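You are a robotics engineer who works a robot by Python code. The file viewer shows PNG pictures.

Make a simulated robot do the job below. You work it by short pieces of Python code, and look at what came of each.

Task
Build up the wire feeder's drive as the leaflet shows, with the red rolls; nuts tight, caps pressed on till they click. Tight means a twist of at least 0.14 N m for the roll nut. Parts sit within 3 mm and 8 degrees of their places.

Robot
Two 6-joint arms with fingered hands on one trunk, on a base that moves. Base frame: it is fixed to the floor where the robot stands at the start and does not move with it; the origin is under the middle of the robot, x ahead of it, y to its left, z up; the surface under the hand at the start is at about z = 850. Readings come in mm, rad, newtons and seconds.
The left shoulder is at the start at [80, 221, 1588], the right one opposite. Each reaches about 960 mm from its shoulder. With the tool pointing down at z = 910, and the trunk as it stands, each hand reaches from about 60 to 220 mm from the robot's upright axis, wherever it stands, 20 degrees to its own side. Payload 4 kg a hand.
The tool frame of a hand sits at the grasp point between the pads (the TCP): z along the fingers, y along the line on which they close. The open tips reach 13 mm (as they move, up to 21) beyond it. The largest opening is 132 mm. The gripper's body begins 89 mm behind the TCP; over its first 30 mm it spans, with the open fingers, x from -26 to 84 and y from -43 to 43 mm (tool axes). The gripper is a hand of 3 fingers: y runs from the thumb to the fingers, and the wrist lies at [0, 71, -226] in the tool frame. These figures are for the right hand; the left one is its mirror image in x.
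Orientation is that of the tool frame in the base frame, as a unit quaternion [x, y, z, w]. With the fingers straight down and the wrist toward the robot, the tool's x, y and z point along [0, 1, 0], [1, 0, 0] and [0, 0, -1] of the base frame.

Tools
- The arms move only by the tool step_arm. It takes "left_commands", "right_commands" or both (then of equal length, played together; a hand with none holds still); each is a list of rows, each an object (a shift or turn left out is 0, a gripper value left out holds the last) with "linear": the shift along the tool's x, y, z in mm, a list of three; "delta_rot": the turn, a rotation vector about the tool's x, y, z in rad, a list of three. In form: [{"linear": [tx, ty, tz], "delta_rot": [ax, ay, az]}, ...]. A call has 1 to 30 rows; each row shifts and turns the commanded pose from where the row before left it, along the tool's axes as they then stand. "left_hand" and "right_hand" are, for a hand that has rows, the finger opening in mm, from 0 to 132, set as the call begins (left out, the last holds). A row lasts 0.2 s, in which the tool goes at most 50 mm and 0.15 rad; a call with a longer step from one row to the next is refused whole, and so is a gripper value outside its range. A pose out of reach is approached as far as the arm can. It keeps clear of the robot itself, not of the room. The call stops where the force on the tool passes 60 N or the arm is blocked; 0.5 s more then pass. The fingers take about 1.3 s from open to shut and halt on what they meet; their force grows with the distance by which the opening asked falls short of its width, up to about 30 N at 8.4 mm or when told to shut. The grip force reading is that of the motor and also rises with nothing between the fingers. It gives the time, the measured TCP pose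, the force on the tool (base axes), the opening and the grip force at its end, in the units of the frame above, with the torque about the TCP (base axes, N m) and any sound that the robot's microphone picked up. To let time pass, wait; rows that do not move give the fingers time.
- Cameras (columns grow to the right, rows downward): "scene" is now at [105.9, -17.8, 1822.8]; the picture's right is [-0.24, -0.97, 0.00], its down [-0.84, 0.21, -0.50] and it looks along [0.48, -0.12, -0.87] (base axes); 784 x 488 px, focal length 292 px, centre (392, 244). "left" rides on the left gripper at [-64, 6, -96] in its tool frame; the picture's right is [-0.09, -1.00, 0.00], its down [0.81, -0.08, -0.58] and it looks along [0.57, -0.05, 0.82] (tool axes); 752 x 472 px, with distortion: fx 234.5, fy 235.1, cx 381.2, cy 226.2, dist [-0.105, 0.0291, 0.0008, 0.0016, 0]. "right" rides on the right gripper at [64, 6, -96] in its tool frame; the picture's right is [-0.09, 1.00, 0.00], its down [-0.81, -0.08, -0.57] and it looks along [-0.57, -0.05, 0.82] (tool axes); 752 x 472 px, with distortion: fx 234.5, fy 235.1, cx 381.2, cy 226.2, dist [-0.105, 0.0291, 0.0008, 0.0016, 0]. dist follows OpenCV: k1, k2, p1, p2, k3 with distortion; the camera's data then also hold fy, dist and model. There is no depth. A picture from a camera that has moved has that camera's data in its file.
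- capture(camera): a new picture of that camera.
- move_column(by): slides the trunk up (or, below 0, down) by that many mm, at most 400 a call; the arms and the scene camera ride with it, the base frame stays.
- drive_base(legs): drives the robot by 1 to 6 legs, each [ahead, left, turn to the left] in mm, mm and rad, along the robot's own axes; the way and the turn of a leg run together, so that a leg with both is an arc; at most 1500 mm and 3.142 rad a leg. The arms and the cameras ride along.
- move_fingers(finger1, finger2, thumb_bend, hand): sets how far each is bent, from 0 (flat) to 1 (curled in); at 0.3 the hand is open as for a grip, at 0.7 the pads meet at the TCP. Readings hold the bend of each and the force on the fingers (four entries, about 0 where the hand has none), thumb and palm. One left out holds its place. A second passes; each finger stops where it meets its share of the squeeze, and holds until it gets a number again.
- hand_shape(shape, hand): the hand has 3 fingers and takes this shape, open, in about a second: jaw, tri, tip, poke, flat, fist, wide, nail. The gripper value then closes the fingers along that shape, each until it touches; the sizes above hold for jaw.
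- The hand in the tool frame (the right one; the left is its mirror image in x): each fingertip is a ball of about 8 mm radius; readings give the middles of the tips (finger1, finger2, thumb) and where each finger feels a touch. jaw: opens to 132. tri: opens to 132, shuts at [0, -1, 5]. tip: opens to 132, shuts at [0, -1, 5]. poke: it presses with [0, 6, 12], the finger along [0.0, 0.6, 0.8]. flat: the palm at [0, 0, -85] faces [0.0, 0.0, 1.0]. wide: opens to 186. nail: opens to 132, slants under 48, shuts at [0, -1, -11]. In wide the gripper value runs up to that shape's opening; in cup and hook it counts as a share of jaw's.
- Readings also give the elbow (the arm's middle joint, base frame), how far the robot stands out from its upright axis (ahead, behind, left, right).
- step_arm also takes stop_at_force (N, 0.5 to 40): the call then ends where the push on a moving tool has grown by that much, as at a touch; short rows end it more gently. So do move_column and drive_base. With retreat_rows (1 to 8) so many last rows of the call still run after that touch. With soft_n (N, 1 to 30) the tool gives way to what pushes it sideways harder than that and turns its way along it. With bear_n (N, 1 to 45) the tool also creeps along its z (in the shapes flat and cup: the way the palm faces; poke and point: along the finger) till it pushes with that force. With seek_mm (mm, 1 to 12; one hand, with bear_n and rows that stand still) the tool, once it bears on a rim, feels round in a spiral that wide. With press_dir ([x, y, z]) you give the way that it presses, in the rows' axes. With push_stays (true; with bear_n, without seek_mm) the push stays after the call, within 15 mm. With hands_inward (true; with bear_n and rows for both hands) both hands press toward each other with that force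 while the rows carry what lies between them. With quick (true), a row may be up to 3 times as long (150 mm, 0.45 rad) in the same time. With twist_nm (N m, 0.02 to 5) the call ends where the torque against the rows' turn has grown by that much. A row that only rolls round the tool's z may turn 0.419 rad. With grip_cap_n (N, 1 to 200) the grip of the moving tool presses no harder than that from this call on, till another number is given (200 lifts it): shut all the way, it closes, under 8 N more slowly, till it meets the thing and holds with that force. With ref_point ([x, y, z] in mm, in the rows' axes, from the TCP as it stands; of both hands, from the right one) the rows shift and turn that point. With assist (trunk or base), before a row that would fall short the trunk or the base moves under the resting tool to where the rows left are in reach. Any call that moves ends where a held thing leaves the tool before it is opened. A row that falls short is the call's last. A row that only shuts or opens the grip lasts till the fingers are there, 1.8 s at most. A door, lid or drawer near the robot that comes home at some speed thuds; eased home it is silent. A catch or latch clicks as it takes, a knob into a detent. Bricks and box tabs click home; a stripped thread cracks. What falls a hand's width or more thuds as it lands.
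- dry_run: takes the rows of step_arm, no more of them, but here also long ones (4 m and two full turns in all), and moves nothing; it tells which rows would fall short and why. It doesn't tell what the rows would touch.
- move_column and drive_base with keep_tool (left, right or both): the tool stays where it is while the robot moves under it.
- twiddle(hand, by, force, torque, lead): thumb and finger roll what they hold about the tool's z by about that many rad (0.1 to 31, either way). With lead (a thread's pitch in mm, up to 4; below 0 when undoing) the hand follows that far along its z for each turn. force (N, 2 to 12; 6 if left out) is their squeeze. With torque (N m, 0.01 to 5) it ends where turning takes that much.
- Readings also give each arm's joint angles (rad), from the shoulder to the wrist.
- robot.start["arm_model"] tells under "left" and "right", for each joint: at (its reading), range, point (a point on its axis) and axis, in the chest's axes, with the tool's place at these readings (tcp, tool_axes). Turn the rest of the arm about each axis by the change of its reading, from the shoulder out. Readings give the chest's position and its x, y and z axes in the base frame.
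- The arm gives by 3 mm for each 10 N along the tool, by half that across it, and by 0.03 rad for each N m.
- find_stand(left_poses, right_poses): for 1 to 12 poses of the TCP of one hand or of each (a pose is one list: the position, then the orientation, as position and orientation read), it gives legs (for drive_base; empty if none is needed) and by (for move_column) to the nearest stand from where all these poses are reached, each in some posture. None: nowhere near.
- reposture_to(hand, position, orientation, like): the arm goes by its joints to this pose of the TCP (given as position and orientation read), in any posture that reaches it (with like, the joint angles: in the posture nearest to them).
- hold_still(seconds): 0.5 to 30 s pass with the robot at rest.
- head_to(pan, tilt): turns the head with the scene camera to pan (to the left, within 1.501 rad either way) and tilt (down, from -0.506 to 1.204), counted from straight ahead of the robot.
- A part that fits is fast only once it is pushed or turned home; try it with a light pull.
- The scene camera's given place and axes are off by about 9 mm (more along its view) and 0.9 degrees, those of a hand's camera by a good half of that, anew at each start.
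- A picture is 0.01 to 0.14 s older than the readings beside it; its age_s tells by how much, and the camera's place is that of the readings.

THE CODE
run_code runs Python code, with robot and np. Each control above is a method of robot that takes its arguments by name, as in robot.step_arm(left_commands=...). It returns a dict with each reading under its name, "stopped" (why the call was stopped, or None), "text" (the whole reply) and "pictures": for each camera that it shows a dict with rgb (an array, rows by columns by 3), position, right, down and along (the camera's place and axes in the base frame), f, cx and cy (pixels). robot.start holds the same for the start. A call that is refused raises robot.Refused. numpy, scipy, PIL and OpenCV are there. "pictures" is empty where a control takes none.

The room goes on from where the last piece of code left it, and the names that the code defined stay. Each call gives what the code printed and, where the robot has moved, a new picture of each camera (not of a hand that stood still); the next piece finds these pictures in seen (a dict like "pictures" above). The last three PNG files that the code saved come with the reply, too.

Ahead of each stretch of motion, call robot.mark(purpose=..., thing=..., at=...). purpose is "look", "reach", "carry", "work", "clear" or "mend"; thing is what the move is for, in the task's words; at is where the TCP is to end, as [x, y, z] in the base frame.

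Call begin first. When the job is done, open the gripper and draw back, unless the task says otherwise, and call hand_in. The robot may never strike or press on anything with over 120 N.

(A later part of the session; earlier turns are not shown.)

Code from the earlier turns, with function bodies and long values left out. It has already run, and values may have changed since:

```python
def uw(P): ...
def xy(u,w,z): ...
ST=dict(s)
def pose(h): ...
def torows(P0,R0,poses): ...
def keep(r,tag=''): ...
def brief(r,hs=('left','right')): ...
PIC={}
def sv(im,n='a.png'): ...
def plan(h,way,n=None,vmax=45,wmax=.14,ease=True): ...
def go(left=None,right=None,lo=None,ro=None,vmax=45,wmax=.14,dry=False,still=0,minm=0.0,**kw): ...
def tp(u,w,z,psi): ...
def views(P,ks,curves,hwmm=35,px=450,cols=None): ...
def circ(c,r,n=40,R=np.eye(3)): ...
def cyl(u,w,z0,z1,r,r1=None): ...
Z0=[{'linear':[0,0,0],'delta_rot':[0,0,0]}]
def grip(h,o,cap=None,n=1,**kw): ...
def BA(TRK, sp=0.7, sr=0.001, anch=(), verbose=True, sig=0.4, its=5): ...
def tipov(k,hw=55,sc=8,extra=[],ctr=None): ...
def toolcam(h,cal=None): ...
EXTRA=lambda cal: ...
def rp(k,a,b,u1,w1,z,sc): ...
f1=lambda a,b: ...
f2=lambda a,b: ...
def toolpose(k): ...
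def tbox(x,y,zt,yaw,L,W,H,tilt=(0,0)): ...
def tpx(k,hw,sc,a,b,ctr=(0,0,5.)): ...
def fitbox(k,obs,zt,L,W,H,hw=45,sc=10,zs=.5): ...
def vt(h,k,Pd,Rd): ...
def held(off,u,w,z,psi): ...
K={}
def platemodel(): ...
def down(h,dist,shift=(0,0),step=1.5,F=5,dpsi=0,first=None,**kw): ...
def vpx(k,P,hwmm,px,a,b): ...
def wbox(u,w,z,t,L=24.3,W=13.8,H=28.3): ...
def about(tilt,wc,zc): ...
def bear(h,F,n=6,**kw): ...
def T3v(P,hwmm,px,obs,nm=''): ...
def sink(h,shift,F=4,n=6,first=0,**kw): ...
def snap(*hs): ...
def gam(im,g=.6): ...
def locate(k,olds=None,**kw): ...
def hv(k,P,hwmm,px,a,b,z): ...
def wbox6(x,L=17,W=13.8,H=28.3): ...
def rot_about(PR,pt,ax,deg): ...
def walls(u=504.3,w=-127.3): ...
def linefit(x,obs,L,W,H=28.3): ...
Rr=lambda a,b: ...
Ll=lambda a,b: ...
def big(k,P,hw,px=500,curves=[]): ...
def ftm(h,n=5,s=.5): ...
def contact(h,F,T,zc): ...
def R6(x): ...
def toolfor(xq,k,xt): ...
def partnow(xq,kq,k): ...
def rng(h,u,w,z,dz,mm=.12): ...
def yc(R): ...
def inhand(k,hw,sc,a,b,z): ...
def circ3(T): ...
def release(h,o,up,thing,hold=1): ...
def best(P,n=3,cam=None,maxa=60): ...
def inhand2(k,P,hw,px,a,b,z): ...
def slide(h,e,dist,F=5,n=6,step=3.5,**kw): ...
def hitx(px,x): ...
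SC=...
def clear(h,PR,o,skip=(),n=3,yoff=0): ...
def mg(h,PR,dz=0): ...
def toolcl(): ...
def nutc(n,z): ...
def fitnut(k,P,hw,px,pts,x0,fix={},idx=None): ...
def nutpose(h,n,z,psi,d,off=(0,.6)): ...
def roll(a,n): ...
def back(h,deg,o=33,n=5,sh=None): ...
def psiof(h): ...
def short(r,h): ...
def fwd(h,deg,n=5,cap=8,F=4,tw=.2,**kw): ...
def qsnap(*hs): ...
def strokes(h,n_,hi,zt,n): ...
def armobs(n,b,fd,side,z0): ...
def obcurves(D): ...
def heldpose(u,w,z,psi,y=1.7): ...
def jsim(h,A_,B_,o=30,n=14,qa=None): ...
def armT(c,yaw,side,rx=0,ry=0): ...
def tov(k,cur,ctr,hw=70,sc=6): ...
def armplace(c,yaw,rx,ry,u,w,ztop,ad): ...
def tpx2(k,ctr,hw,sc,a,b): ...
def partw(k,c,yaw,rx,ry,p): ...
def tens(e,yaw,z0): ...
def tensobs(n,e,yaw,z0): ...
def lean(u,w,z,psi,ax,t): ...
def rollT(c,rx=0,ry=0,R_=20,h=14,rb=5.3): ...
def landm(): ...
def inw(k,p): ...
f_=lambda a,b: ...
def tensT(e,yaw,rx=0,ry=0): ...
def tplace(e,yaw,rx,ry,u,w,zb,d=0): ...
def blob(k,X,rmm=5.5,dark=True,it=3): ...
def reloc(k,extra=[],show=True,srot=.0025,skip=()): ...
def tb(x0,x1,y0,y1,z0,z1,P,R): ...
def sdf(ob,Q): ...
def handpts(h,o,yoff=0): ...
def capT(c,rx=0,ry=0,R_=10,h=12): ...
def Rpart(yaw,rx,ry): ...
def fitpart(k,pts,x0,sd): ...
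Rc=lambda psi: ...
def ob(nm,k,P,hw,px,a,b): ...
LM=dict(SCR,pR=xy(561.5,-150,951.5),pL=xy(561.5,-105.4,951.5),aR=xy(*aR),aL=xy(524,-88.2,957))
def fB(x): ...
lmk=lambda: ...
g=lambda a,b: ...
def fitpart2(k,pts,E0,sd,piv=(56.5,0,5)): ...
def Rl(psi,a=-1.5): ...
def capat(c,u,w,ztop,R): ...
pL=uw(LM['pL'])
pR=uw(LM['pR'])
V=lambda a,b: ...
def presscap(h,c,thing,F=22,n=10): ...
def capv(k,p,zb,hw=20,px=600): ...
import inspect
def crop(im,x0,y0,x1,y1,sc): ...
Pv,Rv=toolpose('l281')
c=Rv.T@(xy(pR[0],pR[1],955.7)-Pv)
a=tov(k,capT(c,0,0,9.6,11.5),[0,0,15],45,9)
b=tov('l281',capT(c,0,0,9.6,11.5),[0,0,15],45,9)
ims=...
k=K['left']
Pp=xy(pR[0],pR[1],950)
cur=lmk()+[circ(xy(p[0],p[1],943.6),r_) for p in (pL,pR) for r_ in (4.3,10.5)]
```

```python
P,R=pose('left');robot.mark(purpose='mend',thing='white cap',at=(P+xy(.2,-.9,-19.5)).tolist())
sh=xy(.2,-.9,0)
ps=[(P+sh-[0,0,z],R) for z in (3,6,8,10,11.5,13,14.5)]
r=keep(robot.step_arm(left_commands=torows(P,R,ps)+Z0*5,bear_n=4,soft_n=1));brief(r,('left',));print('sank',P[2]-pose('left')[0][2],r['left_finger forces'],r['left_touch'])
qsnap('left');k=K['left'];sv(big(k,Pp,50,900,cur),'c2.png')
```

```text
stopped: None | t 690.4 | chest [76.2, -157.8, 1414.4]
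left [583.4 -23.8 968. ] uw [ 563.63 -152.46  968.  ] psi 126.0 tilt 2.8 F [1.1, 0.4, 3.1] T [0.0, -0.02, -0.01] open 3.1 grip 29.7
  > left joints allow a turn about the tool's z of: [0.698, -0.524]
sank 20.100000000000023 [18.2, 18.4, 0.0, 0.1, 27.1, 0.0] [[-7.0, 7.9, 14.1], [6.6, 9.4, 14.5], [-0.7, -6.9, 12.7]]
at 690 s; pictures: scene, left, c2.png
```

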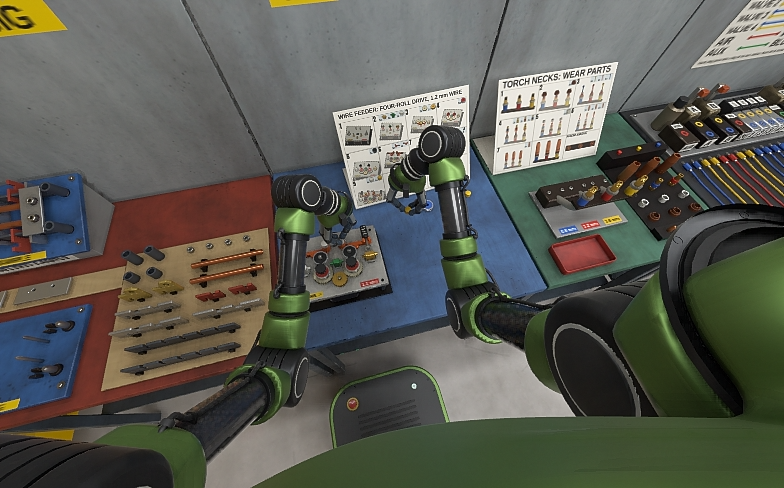

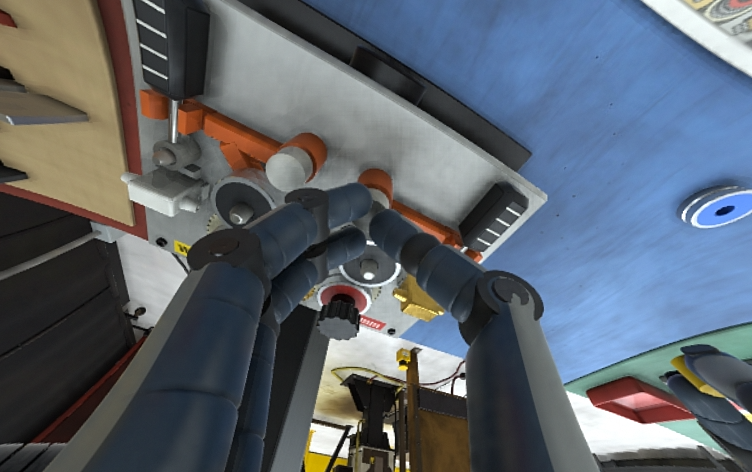

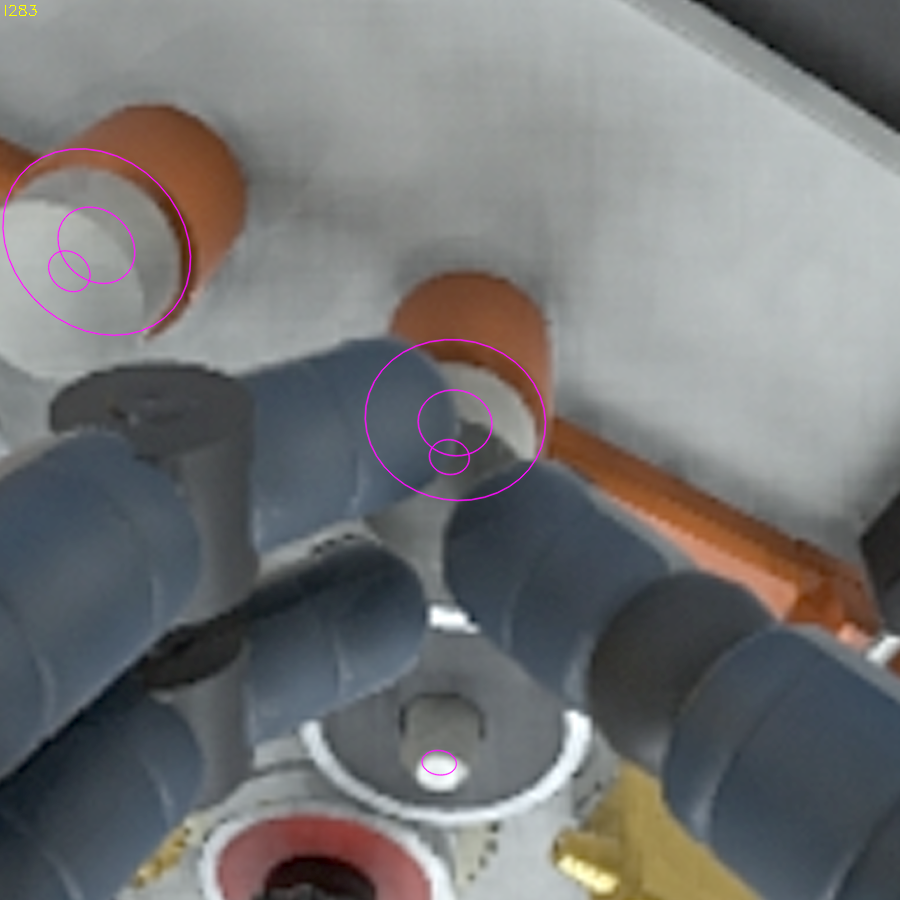

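```python
P,R=pose('left');robot.mark(purpose='work',thing='white cap',at=(P-[0,0,.5]).tolist())
r=keep(robot.step_arm(left_commands=Z0*8,bear_n=20,soft_n=1.5));brief(r,('left',));print('sank',P[2]-pose('left')[0][2],r['left_finger forces'],r['left_touch'])
```

```text
stopped: None | t 692.3 | chest [73.2, -159.2, 1413.5]
left [583.1 -24.  967.1] uw [ 563.29 -152.59  967.1 ] psi 126.0 tilt 3.0 F [-1.1, -0.8, 19.4] T [0.12, 0.06, -0.02] open 3.0 grip 30.2
  > left joints allow a turn about the tool's z of: [0.698, -0.524]
  > heard: snap
sank 0.8999999999999773 [19.2, 20.8, 0.1, 0.0, 29.9, 0.0] [[-7.3, 8.5, 13.2], [7.4, 8.7, 13.6], [-0.7, -6.9, 11.8]]
at 692 s; pictures: scene
```

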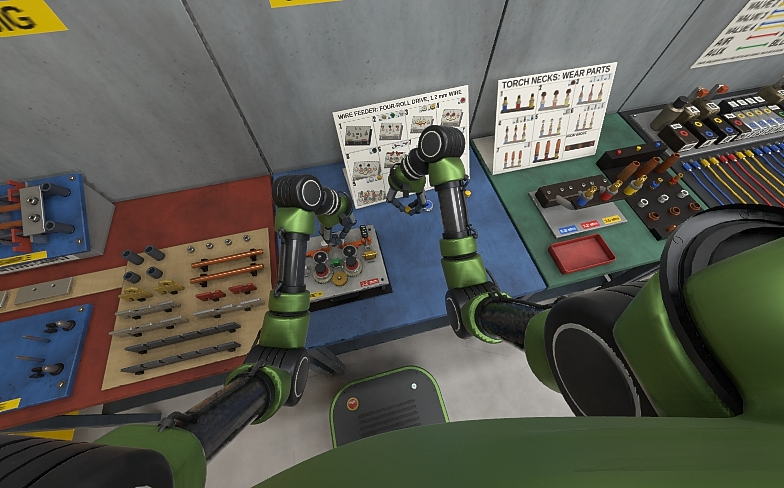

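```python
P,R=pose('left');robot.mark(purpose='clear',thing='white cap',at=(P+[0,0,22]).tolist())
r=keep(robot.step_arm(left_commands=torows(P,R,[(P+[0,0,z],R) for z in (3,6,7,7)]),left_hand=22));brief(r,('left',));print('rose',pose('left')[0][2]-P[2],r['left_finger forces'],r.get('left_touch'),r['left_fingertips'])
```

```text
stopped: None | t 693.4 | chest [75.9, -157.4, 1413.6]
left [580.9 -23.9 966.2] uw [ 561.17 -152.    966.2 ] psi 126.0 tilt 3.1 F [-0.3, -0.1, 0.4] T [0.01, -0.05, 0.0] open 24.1 grip 0.0
  > left joints allow a turn about the tool's z of: [0.698, -0.524]
rose -0.8999999999999773 [0.1, 0.1, 0.0, 0.0, 0.1, 0.0] None [[-12.6, 18.4, 6.0], [12.3, 19.1, 5.1], [-0.4, -21.8, 4.3]]
at 693 s; pictures: scene, left
```

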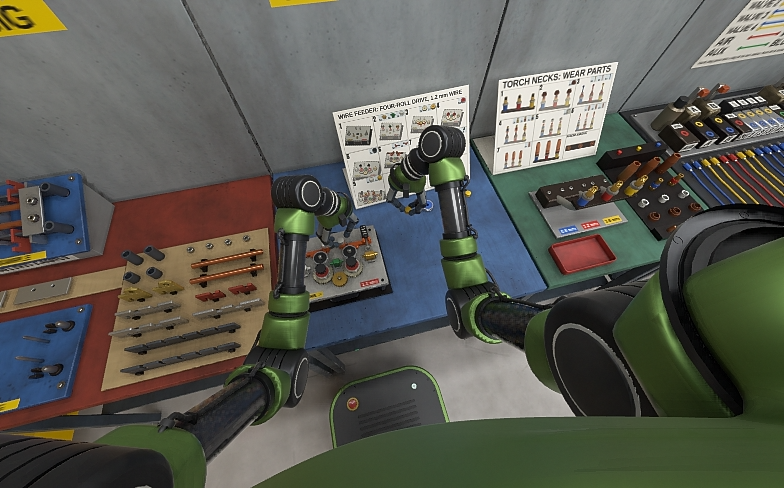

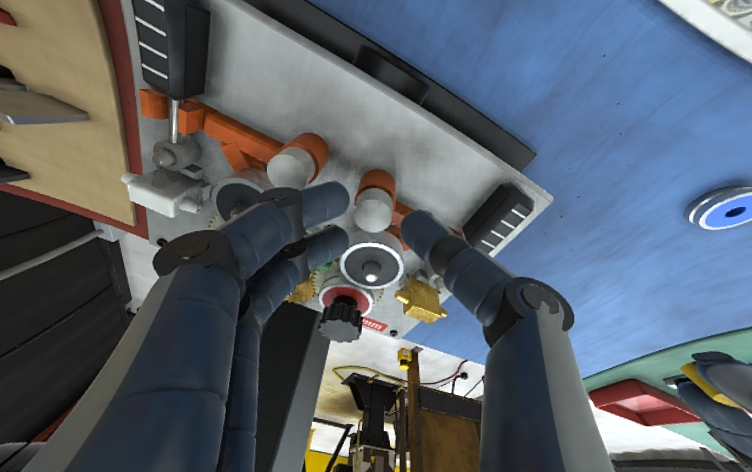

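```python
qsnap('left','right');k=K['left']
reloc(k,extra=[(LM['aR'],np.array([371,278.]))])
sv(np.hstack([capv(k,pR,944.2),capv(k,pL,944.2)]),'c1.png')
print(SC['wL'])
cY=(-1.7,2.6,2.7)
sv(tov(K['right'],capT(cY,2.5,0,9.9,11.3),[0,0,5],45,9),'c2.png')
print(ST['right_fingertips'],ST['right_finger forces'],ST['right_opening'],ST['right_touch'])
aR=uw(LM['aR']);aL=uw(LM['aL'])
for nm,a_ in (('aR',aR),('aL',aL)):
  for psi in range(230,290,10):
    PR=capat(cY,a_[0],a_[1],959.3,Rc(psi));print(nm,psi,mg('right',PR),mg('right',(PR[0]+[0,0,20],PR[1])),clear('right',PR,17,n=3),clear('right',PR,26,n=2))
```

```text
l284 ['fl', 'fr', 'x'] res px [-0.   -0.11  0.1   0.01 -0.06  0.02] corr [ 1.05  1.08 -0.61] tool [ 562.08 -150.39  967.17] psi 113.2
('c', np.float64(561.7671216516545), np.float64(-105.58818951248142), 943.6, 955.3, 9.7)
[[11.9, 10.0, 5.4], [-12.0, 13.0, 4.4], [-0.3, -12.6, 4.1]] [7.3, 9.2, 0.0, 0.1, 12.4, 0.1] 10.1 [[6.5, 7.7, 5.2], [-8.4, 8.7, 4.0], [0.3, -7.5, 4.3]]
aR 230 0.23 0.22 [(-0.6, 'nutR'), (2.0, 'blackR'), (3.5, 'Rax')] [(-0.9, 'nutR'), (2.3, 'blackR')]
aR 240 0.39 0.37 [(2.0, 'blackR'), (3.2, 'nutR'), (3.5, 'Rax')] [(2.3, 'blackR'), (3.4, 'nutR')]
aR 250 0.4 0.35 [(2.0, 'blackR'), (3.5, 'Rax'), (5.7, 'redR')] [(2.3, 'blackR'), (6.0, 'redR')]
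aR 260 0.33 0.28 [(2.0, 'blackR'), (3.5, 'Rax'), (7.2, 'redR')] [(2.3, 'blackR'), (7.2, 'Rax')]
aR 270 0.25 0.2 [(2.0, 'blackR'), (3.5, 'Rax'), (9.2, 'redR')] [(2.3, 'blackR'), (7.2, 'Rax')]
aR 280 0.16 0.12 [(2.0, 'blackR'), (3.5, 'Rax'), (10.2, 'sockM')] [(2.3, 'blackR'), (7.2, 'Rax')]
aL 230 0.1 0.09 [(-0.8, 'nutL'), (2.0, 'blackL'), (3.5, 'Lax')] [(-1.2, 'nutL'), (2.3, 'blackL')]
aL 240 0.27 0.26 [(2.0, 'blackL'), (2.9, 'nutL'), (3.5, 'Lax')] [(2.3, 'blackL'), (3.1, 'nutL')]
aL 250 0.43 0.41 [(2.0, 'blackL'), (3.5, 'Lax'), (5.7, 'redL')] [(2.3, 'blackL'), (5.8, 'sockMt')]
aL 260 0.43 0.38 [(2.0, 'blackL'), (3.5, 'Lax'), (7.2, 'redL')] [(2.3, 'blackL'), (4.9, 'sockMt')]
aL 270 0.36 0.31 [(2.0, 'blackL'), (3.5, 'Lax'), (6.8, 'wL')] [(2.3, 'blackL'), (5.3, 'sockMt')]
aL 280 0.27 0.23 [(2.0, 'blackL'), (3.5, 'Lax'), (5.5, 'wL')] [(2.3, 'blackL'), (3.9, 'wL')]
at 693 s; pictures: c1.png, c2.png
```

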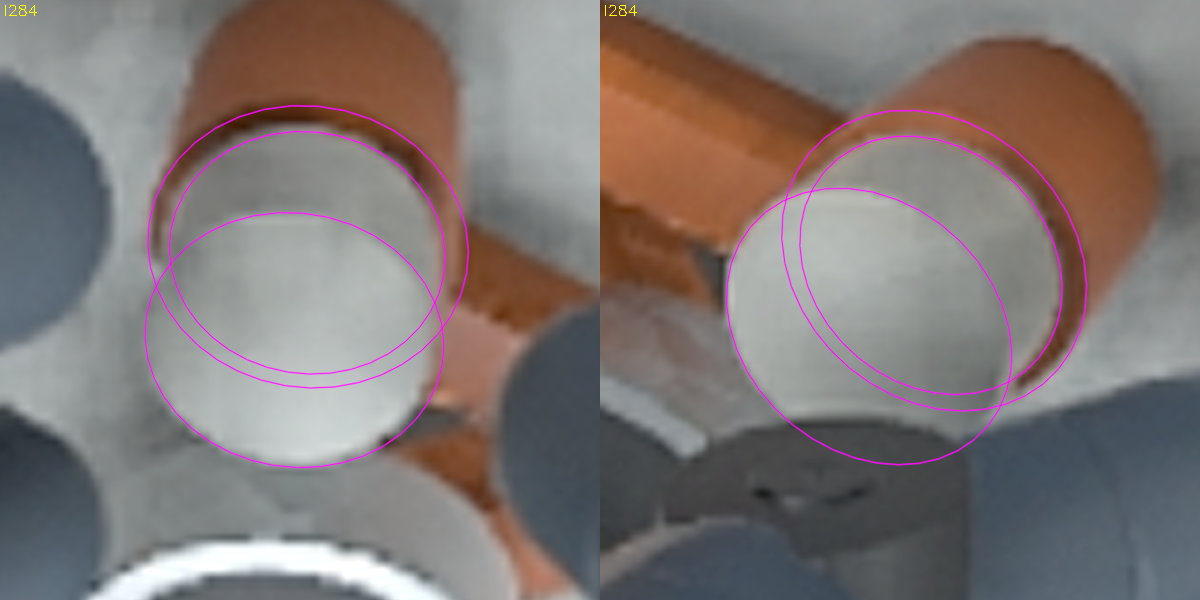

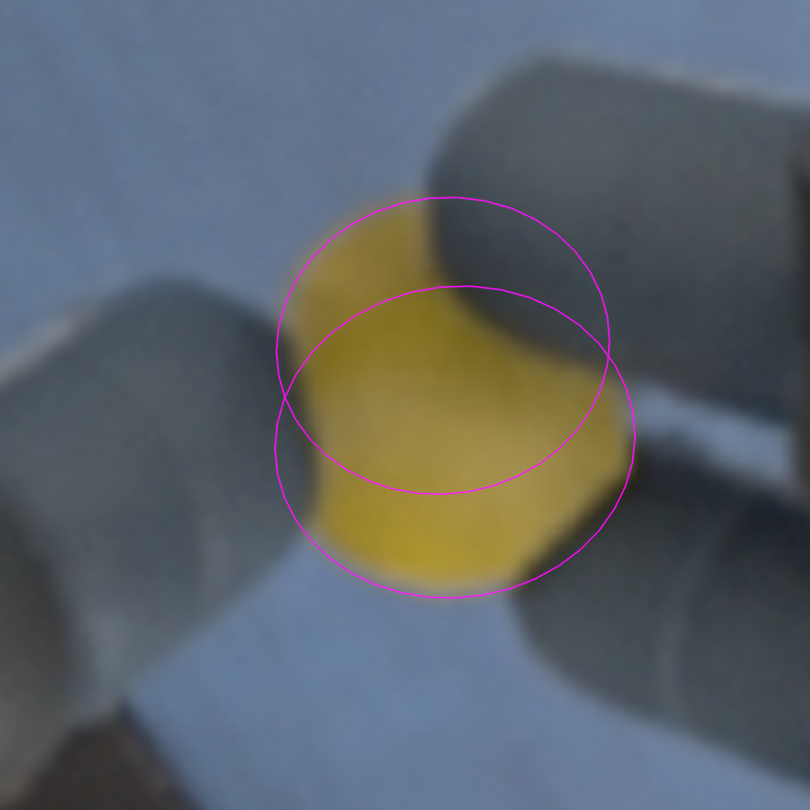

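```python
SC['wR']=('c',pR[0],pR[1],943.6,955.5,9.7)
Pl,Rl0=pose('left')
for tgt in ((600,90,1030,113),(620,80,1030,105),(580,90,1030,100),(560,100,1030,100)):
    print(tgt,mg('left',tp(*tgt)))
WL=[(Pl+[0,0,30],Rl0),tp(575,-90,1015,112),tp(600,90,1030,110)]
H=capat(cY,aR[0],aR[1],972.5,Rc(258))
WR=[(H[0]+xy(10,-35,22),H[1]),H]
go(left=WL,right=WR,dry=True)
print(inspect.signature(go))
```

```text
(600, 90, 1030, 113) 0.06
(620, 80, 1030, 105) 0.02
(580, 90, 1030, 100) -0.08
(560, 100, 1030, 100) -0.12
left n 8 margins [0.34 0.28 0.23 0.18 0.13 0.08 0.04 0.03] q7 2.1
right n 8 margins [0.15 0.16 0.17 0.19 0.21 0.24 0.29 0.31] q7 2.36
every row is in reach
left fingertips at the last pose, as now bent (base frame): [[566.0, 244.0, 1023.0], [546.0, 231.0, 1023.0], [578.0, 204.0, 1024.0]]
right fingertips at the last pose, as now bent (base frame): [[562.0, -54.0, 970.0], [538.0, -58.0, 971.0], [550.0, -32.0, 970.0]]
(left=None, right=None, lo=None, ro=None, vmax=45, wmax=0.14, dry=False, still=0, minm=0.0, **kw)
at 693 s; pictures: scene
```

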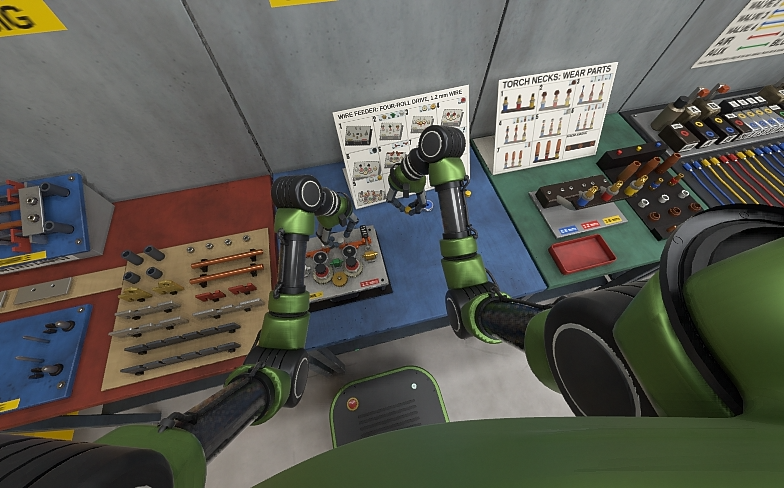

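```python
for psi in (120,135,150,165):
    print(psi,[mg('left',tp(u,w,z,psi)) for u,w,z in ((600,90,1030),(600,90,1010),(620,110,1020),(580,100,1010))])
WL=[(Pl+[0,0,30],Rl0),tp(575,-90,1012,118),tp(600,100,1020,138)]
go(left=WL,right=WR,dry=True,vmax=32)
```

```text
120 [0.11, 0.15, 0.14, 0.12]
135 [0.23, 0.27, 0.26, 0.24]
150 [0.32, 0.37, 0.36, 0.35]
165 [0.16, 0.17, 0.2, 0.19]
left n 11 margins [0.36 0.32 0.3  0.29 0.28 0.28 0.27 0.27 0.26 0.26 0.27] q7 2.43
right n 11 margins [0.14 0.15 0.16 0.17 0.18 0.19 0.21 0.22 0.26 0.3  0.31] q7 2.36
every row is in reach
left fingertips at the last pose, as now bent (base frame): [[553.0, 251.0, 1013.0], [542.0, 230.0, 1013.0], [582.0, 221.0, 1014.0]]
right fingertips at the last pose, as now bent (base frame): [[562.0, -54.0, 970.0], [538.0, -58.0, 971.0], [550.0, -31.0, 970.0]]
at 693 s; pictures: scene
```

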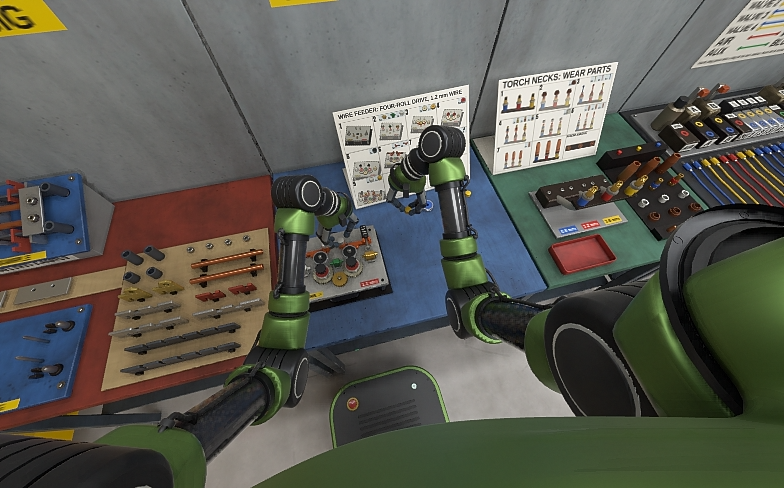

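```python
psl,_=plan('left',WL,11,32,.14);psr,_=plan('right',WR,11,32,.14)
def hp(h,PR,o): S=handpts(h,o,0);return PR[0]+S[:,:3]@PR[1].T,S[:,3]
ds=[]
for a_,b_ in zip(psl,psr):
    A,ra=hp('left',a_,24);B,rb=hp('right',b_,17);ds.append((np.linalg.norm(A[:,None]-B[None],axis=2)-ra[:,None]-rb[None]).min())
print(np.round(ds),[clear('left',a_,24,n=1) for a_ in psl[:4]],[clear('right',b_,17,n=1) for b_ in psr[-5:]])
assert min(ds)>40
robot.mark(purpose='carry',thing='yellow cap',at=H[0].tolist())
r=go(left=WL,right=WR,vmax=32,still=1)
snap('right');k=K['right']
sv(big(k,LM['aR'],70,900,lmk()),'c1.png');sv(tov(k,capT(cY,2.5,0,9.9,11.3),[0,0,5],45,9),'c2.png')
```

```text
[ 74.  66.  77.  90. 104. 120. 136. 152. 171. 183. 189.] [[(15.9, 'wR')], [(31.8, 'wR')], [(39.7, 'wL')], [(47.6, 'wL')]] [[(38.6, 'sockR')], [(32.2, 'Rax')], [(17.9, 'Rax')], [(11.4, 'Rax')], [(8.4, 'nutR')]]
stopped: None | t 696.7 | chest [76.4, -157.9, 1415.2]
left [ 563.7  232.7 1018.2] uw [ 601.25  102.03 1018.2 ] psi 150.8 tilt 0.2 F [-0.4, -0.5, 0.1] T [0.01, 0.0, -0.03] open 24.1 grip 0.2
right [548.8 -44.7 974.3] uw [ 525.26 -165.17  974.3 ] psi -89.2 tilt 2.3 F [0.2, -0.2, -0.3] T [0.0, -0.01, 0.02] open 9.7 grip 13.8
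  > left joints allow a turn about the tool's z of: [0.524, -0.698]
  > right joints allow a turn about the tool's z of: [0.698, -0.524]
r285 n 33 med 0.13 corr [-0.68 -0.67 -1.79] sd [0.3  0.37 0.38] | tool [ 525.73 -163.84  975.24] psi 258.0 z-axis [-0.4  -2.36]
at 697 s; pictures: scene, right, left, c1.png, c2.png
```

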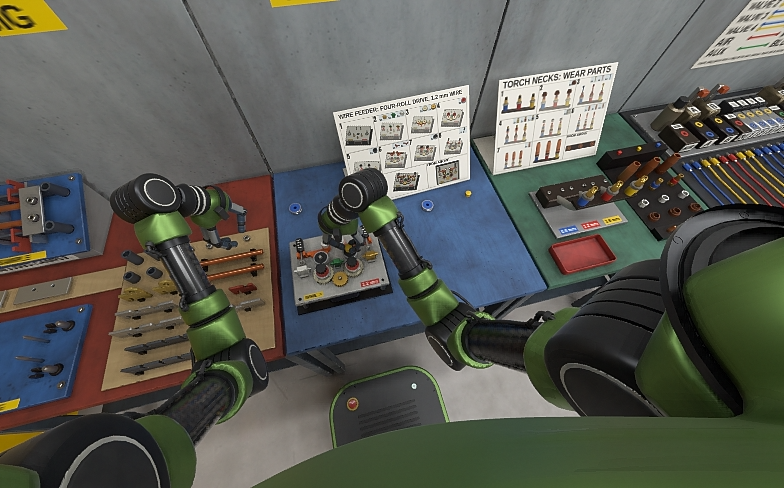

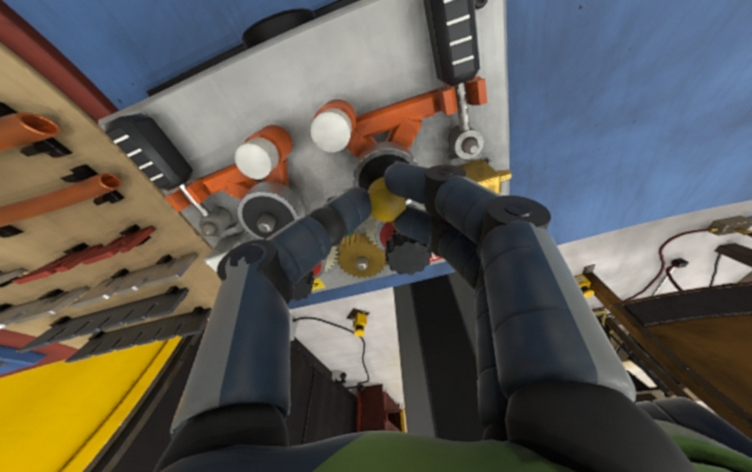

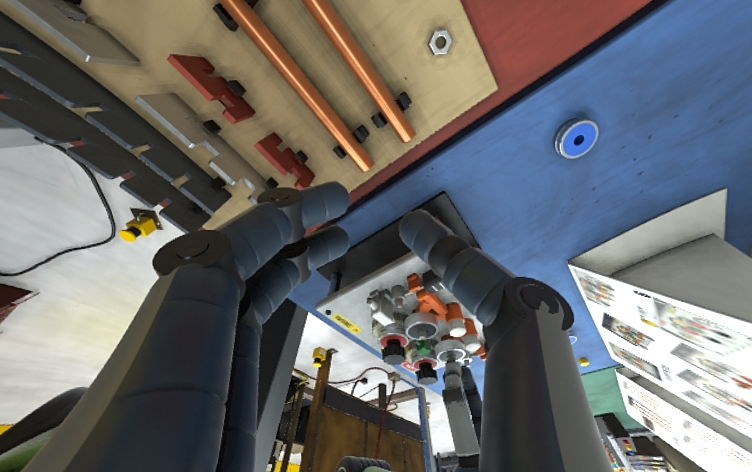

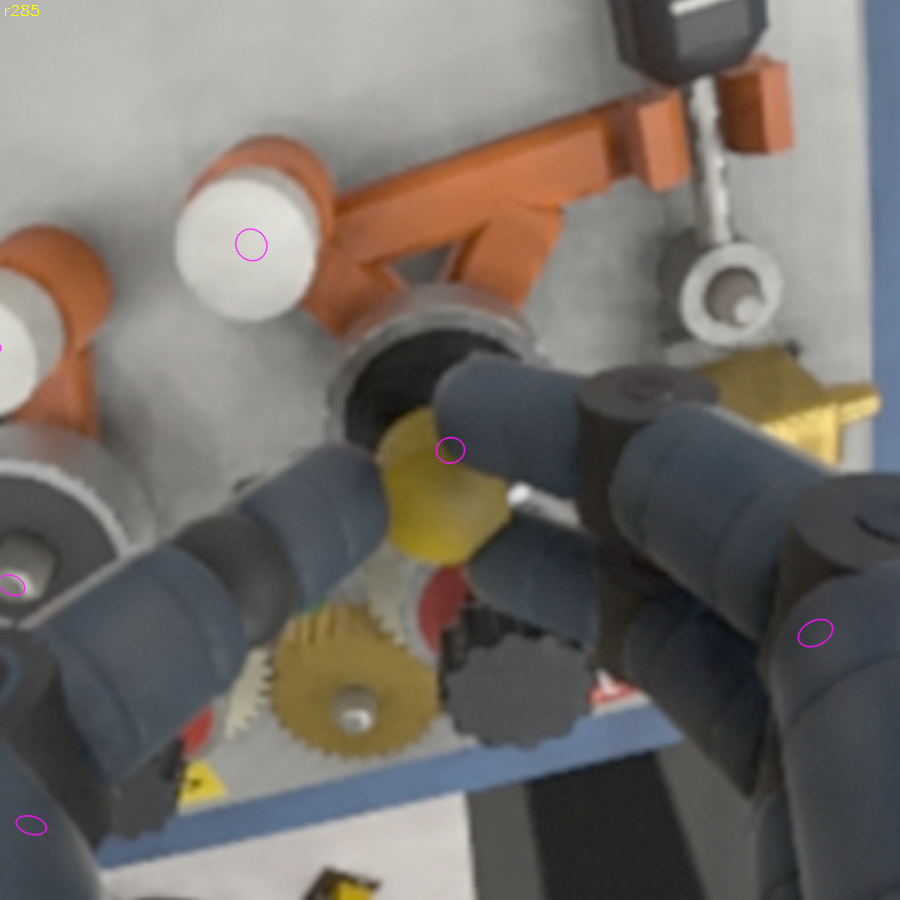

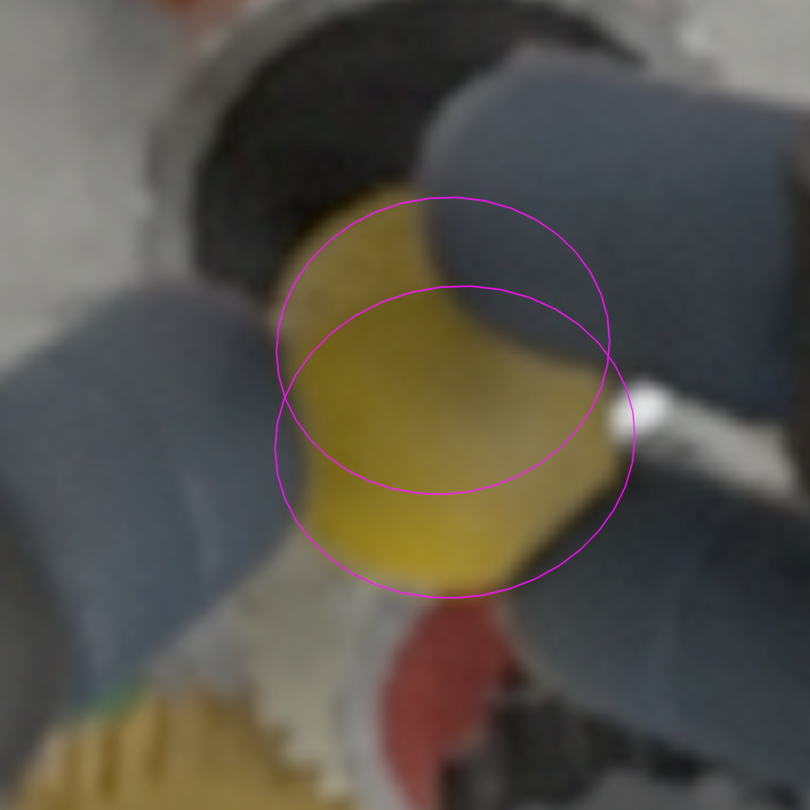

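```python
k=K['right'];print(SC['blackR'],SC['blackL'],ST['right_fingertips'],ST['right_touch'])
rb=SC['blackR'][5]
cur2=lambda:lmk()+[circ(xy(a_[0],a_[1],947.5),r_) for a_ in (aR,aL) for r_ in (rb,)]+[circ(xy(p[0],p[1],955.6),9.6) for p in (pL,pR)]
sv(big(k,xy(535,-135,950),75,1100,cur2()),'c1.png')
sv(np.hstack([tov(k,capT(c_,rx,0,9.9,11.3),[0,0,5],35,9) for c_,rx in (((-1.3,1.8,2.9),2.5),((-1.2,1.8,3.1),1))]),'c2.png')
print(inw(k,(-1.3,1.3,14.2)),aR)
```

```text
('c', np.float64(524.2566865070697), np.float64(-167.9267061944471), 933.5, 947.5, 20) ('c', 524.5, -88.4, 933.5, 947.5, 20) [[11.9, 10.0, 5.4], [-12.3, 12.7, 4.0], [-0.3, -12.6, 4.1]] [[6.7, 6.9, 5.6], [-7.9, 8.0, 3.7], [0.2, -7.9, 4.2]]
[ 524.09 -165.43  961.1 ] [ 524.32 -167.89  957.01]
at 697 s; pictures: c1.png, c2.png
```

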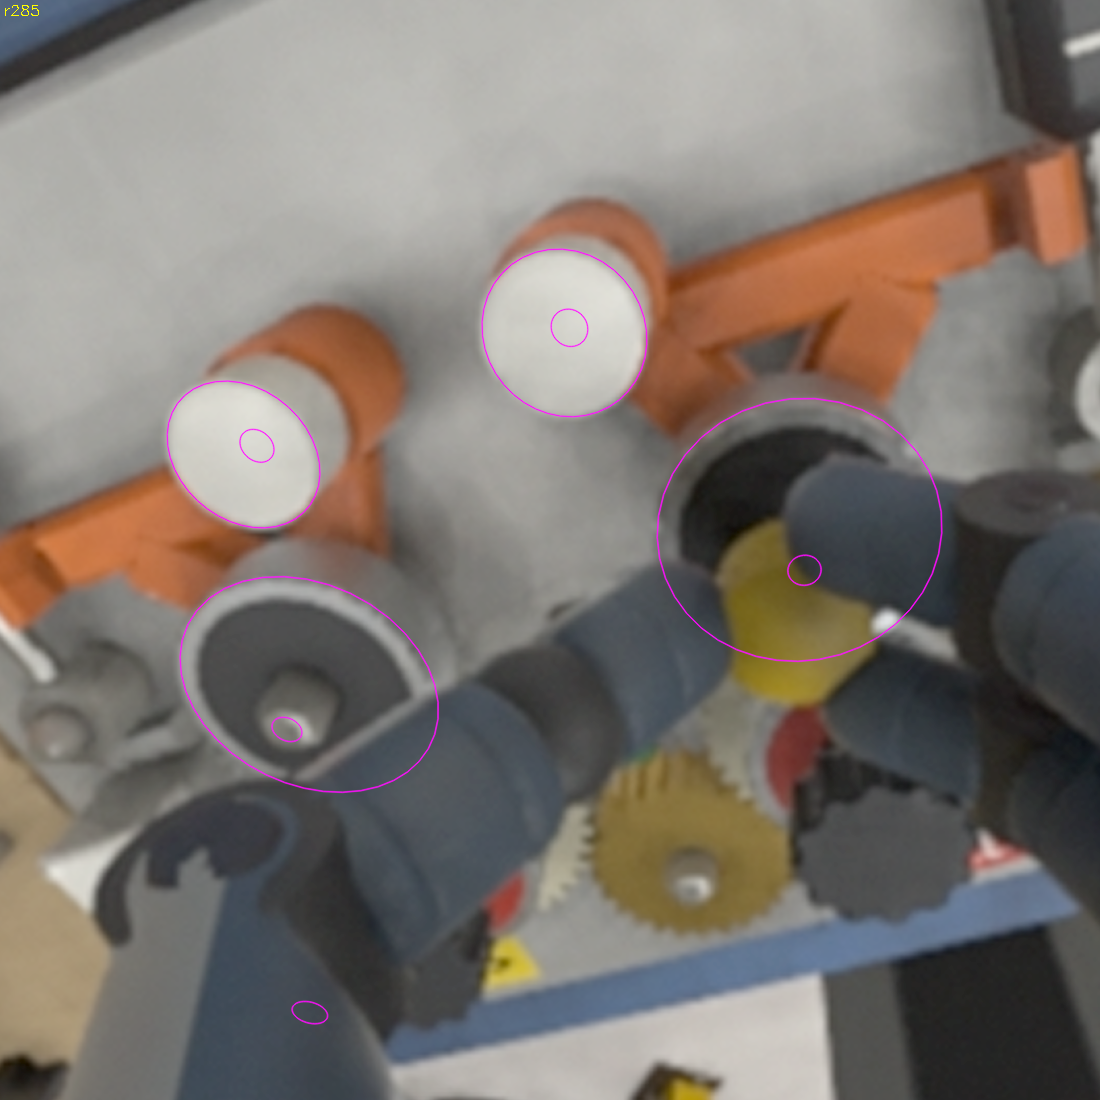

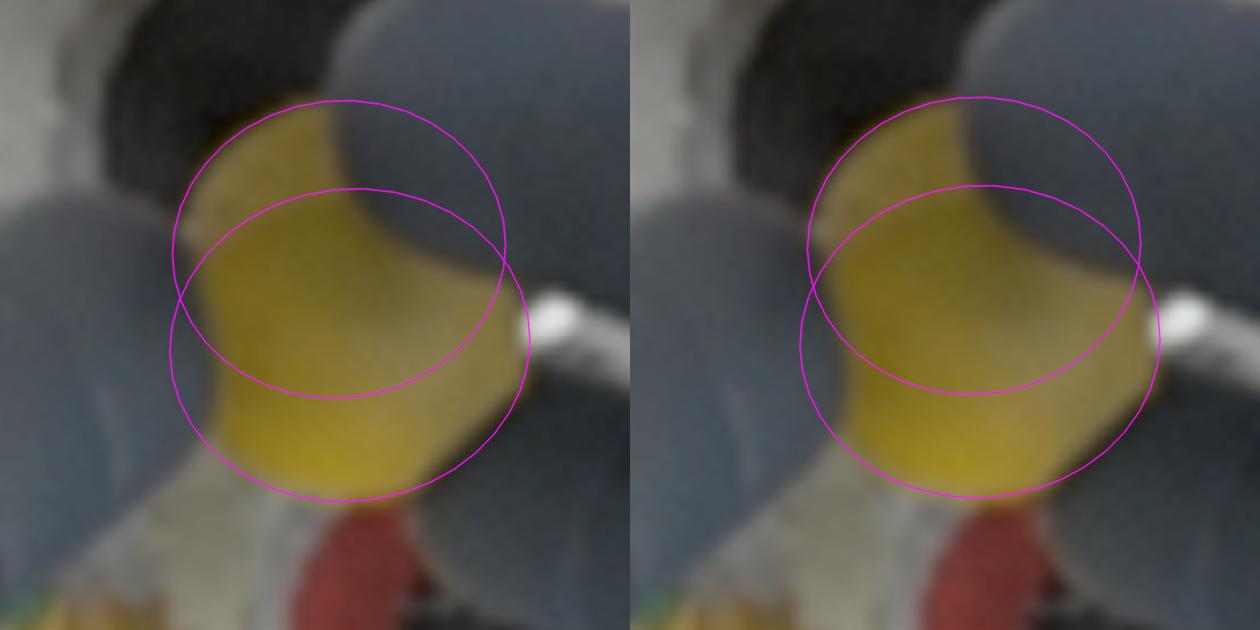

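```python
cY=(-1.3,1.8,2.9)
P,R=pose('right');robot.mark(purpose='carry',thing='yellow cap',at=(P+xy(.2,-2.3,-13)).tolist())
r=slide('right',(.2,-2.3),4.5,F=3.5,n=6,step=1.5)
qsnap('right');k=K['right'];print(inw(k,(-1.3,1.3,14.2)),aR,ST['right_touch'])
sv(np.hstack([big(k,xy(aR[0],aR[1],950),45,810,cur2()),tov(k,capT(cY,2.5,0,9.9,11.3),[0,0,5],45,9)]),'c1.png')
```

```text
stopped: None | t 699.1 | chest [76.0, -158.1, 1415.2]
right [550.9 -47.  962.2] uw [ 526.8  -167.88  962.2 ] psi -89.2 tilt 2.3 F [-0.5, 0.0, 3.4] T [-0.05, -0.02, 0.0] open 9.1 grip 13.8
  > right joints allow a turn about the tool's z of: [0.698, -0.524]
  sank 12.099999999999909 ff [8.4, 9.3, 0.0, 0.1, 12.7, 0.1]
[ 523.77 -167.73  948.52] [ 524.32 -167.89  957.01] [[7.7, 8.5, 5.4], [-7.5, 9.4, 4.2], [-0.3, -5.6, 4.0]]
at 699 s; pictures: scene, right, c1.png
```

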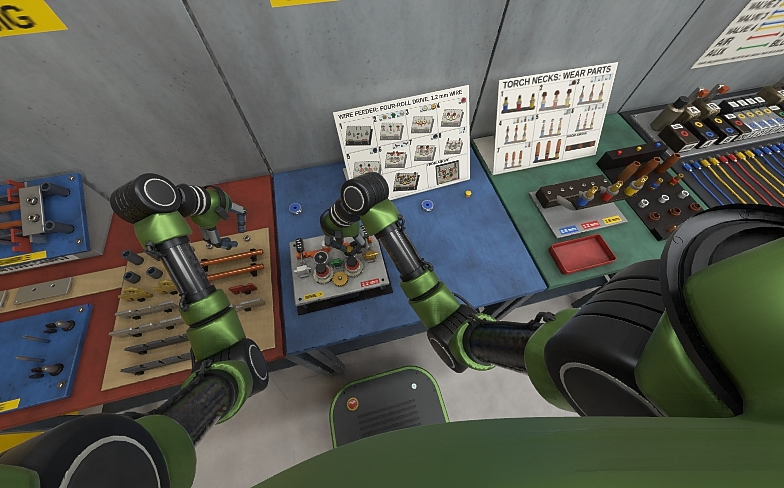

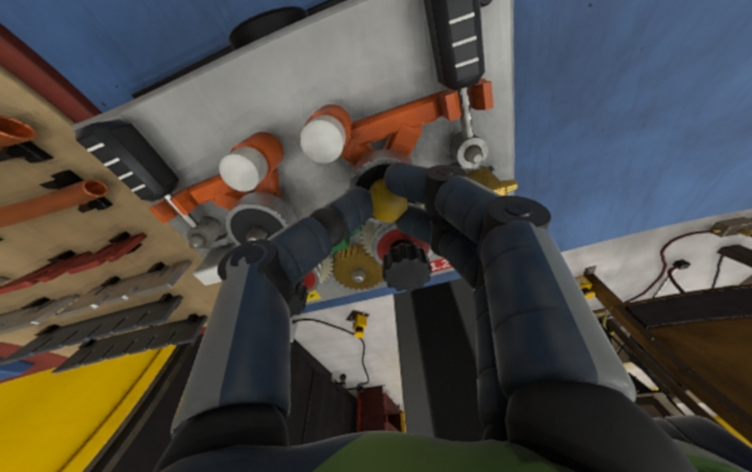

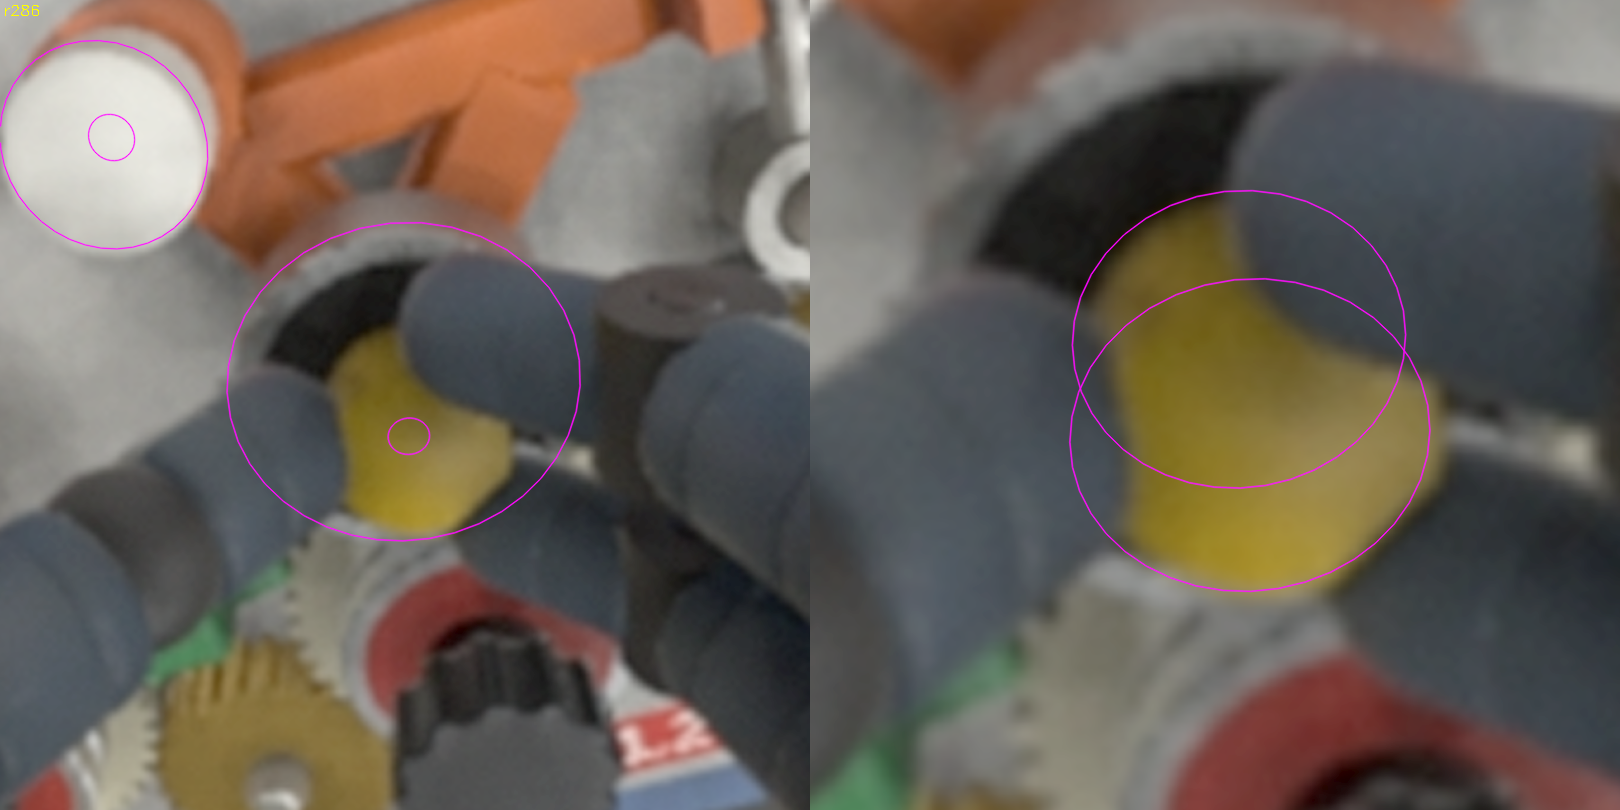

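```python
r=presscap('right',(-2,2.7,2.7),'yellow cap')
qsnap('right');k=K['right']
sv(big(k,xy(aR[0],aR[1],952),30,810,cur2()+cyl(aR[0],aR[1],948,959.3,9.9)[:2]),'c1.png')
Pv,Rv=toolpose(k);print('cap top in tool',Rv.T@(xy(aR[0],aR[1],959.5)-Pv),ST['right_fingertips'])
```

```text
stopped: None | t 701.6 | chest [76.4, -158.0, 1415.2]
right [548.3 -46.  974. ] uw [ 524.48 -166.33  974.  ] psi -89.2 tilt 2.3 F [0.7, -0.3, -0.6] T [0.01, 0.01, -0.04] open 18.8 grip 0.1
  > right joints allow a turn about the tool's z of: [0.698, -0.524]
  rose 11.799999999999955 [0.0, 0.0, 0.0, 0.0, 0.1, 0.0]
cap top in tool [ 1.35  1.87 15.18] [[12.3, 18.0, 5.7], [-12.3, 18.2, 5.1], [0.3, -19.0, 4.7]]
at 702 s; pictures: scene, right, c1.png
```

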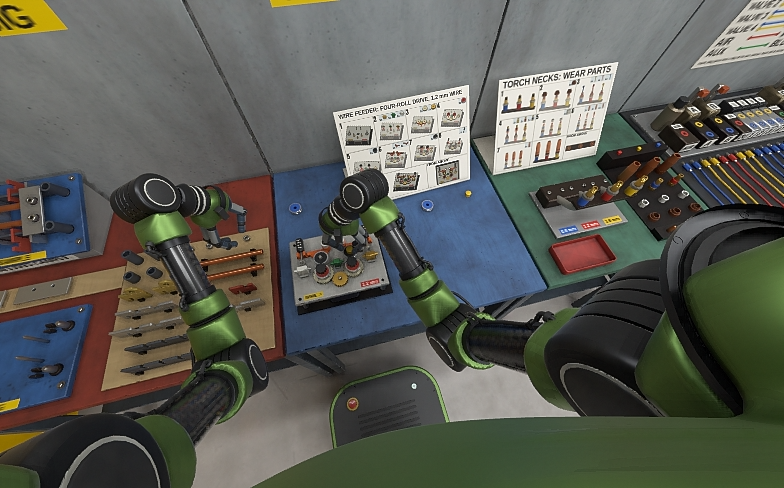

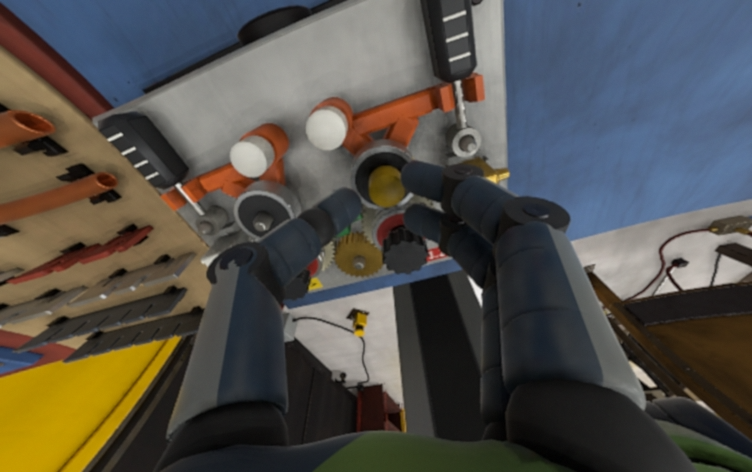

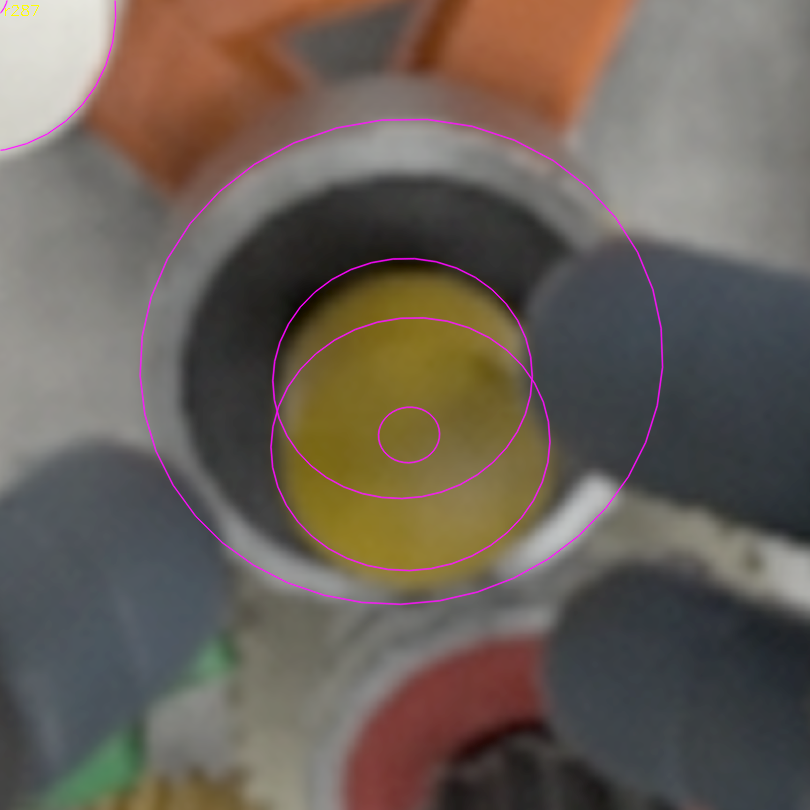

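```python
P,R=pose('right');robot.mark(purpose='work',thing='yellow cap',at=(P-[0,0,3]).tolist())
rows=[{'linear':[.9,-.8,-.8],'delta_rot':[0,0,0]}]+Z0*11
r=keep(robot.step_arm(right_commands=rows,bear_n=20,soft_n=1.5,grip_cap_n=30,right_hand=0));brief(r,('right',));print('sank',P[2]-pose('right')[0][2],r['right_finger forces'],r.get('right_touch'),r['right_fingertips'])
qsnap('right');k=K['right']
sv(big(k,xy(aR[0],aR[1],952),30,810,cur2()+cyl(aR[0],aR[1],948,959.3,9.9)[:2]),'c1.png')
```

```text
stopped: None | t 704.1 | chest [73.5, -157.7, 1414.7]
right [549.  -42.7 969.5] uw [ 525.9  -163.27  969.5 ] psi -89.1 tilt 2.3 F [-0.2, 3.7, 19.0] T [-0.07, 0.01, -0.01] open 0.0 grip 29.7
  > right joints allow a turn about the tool's z of: [0.698, -0.524]
  > heard: snap
sank 4.5 [0.0, 0.1, 0.0, 0.0, 0.0, 0.0] None [[11.8, 0.6, 2.4], [-12.4, 0.1, 0.7], [-0.1, 4.2, -1.5]]
at 704 s; pictures: scene, right, c1.png
```

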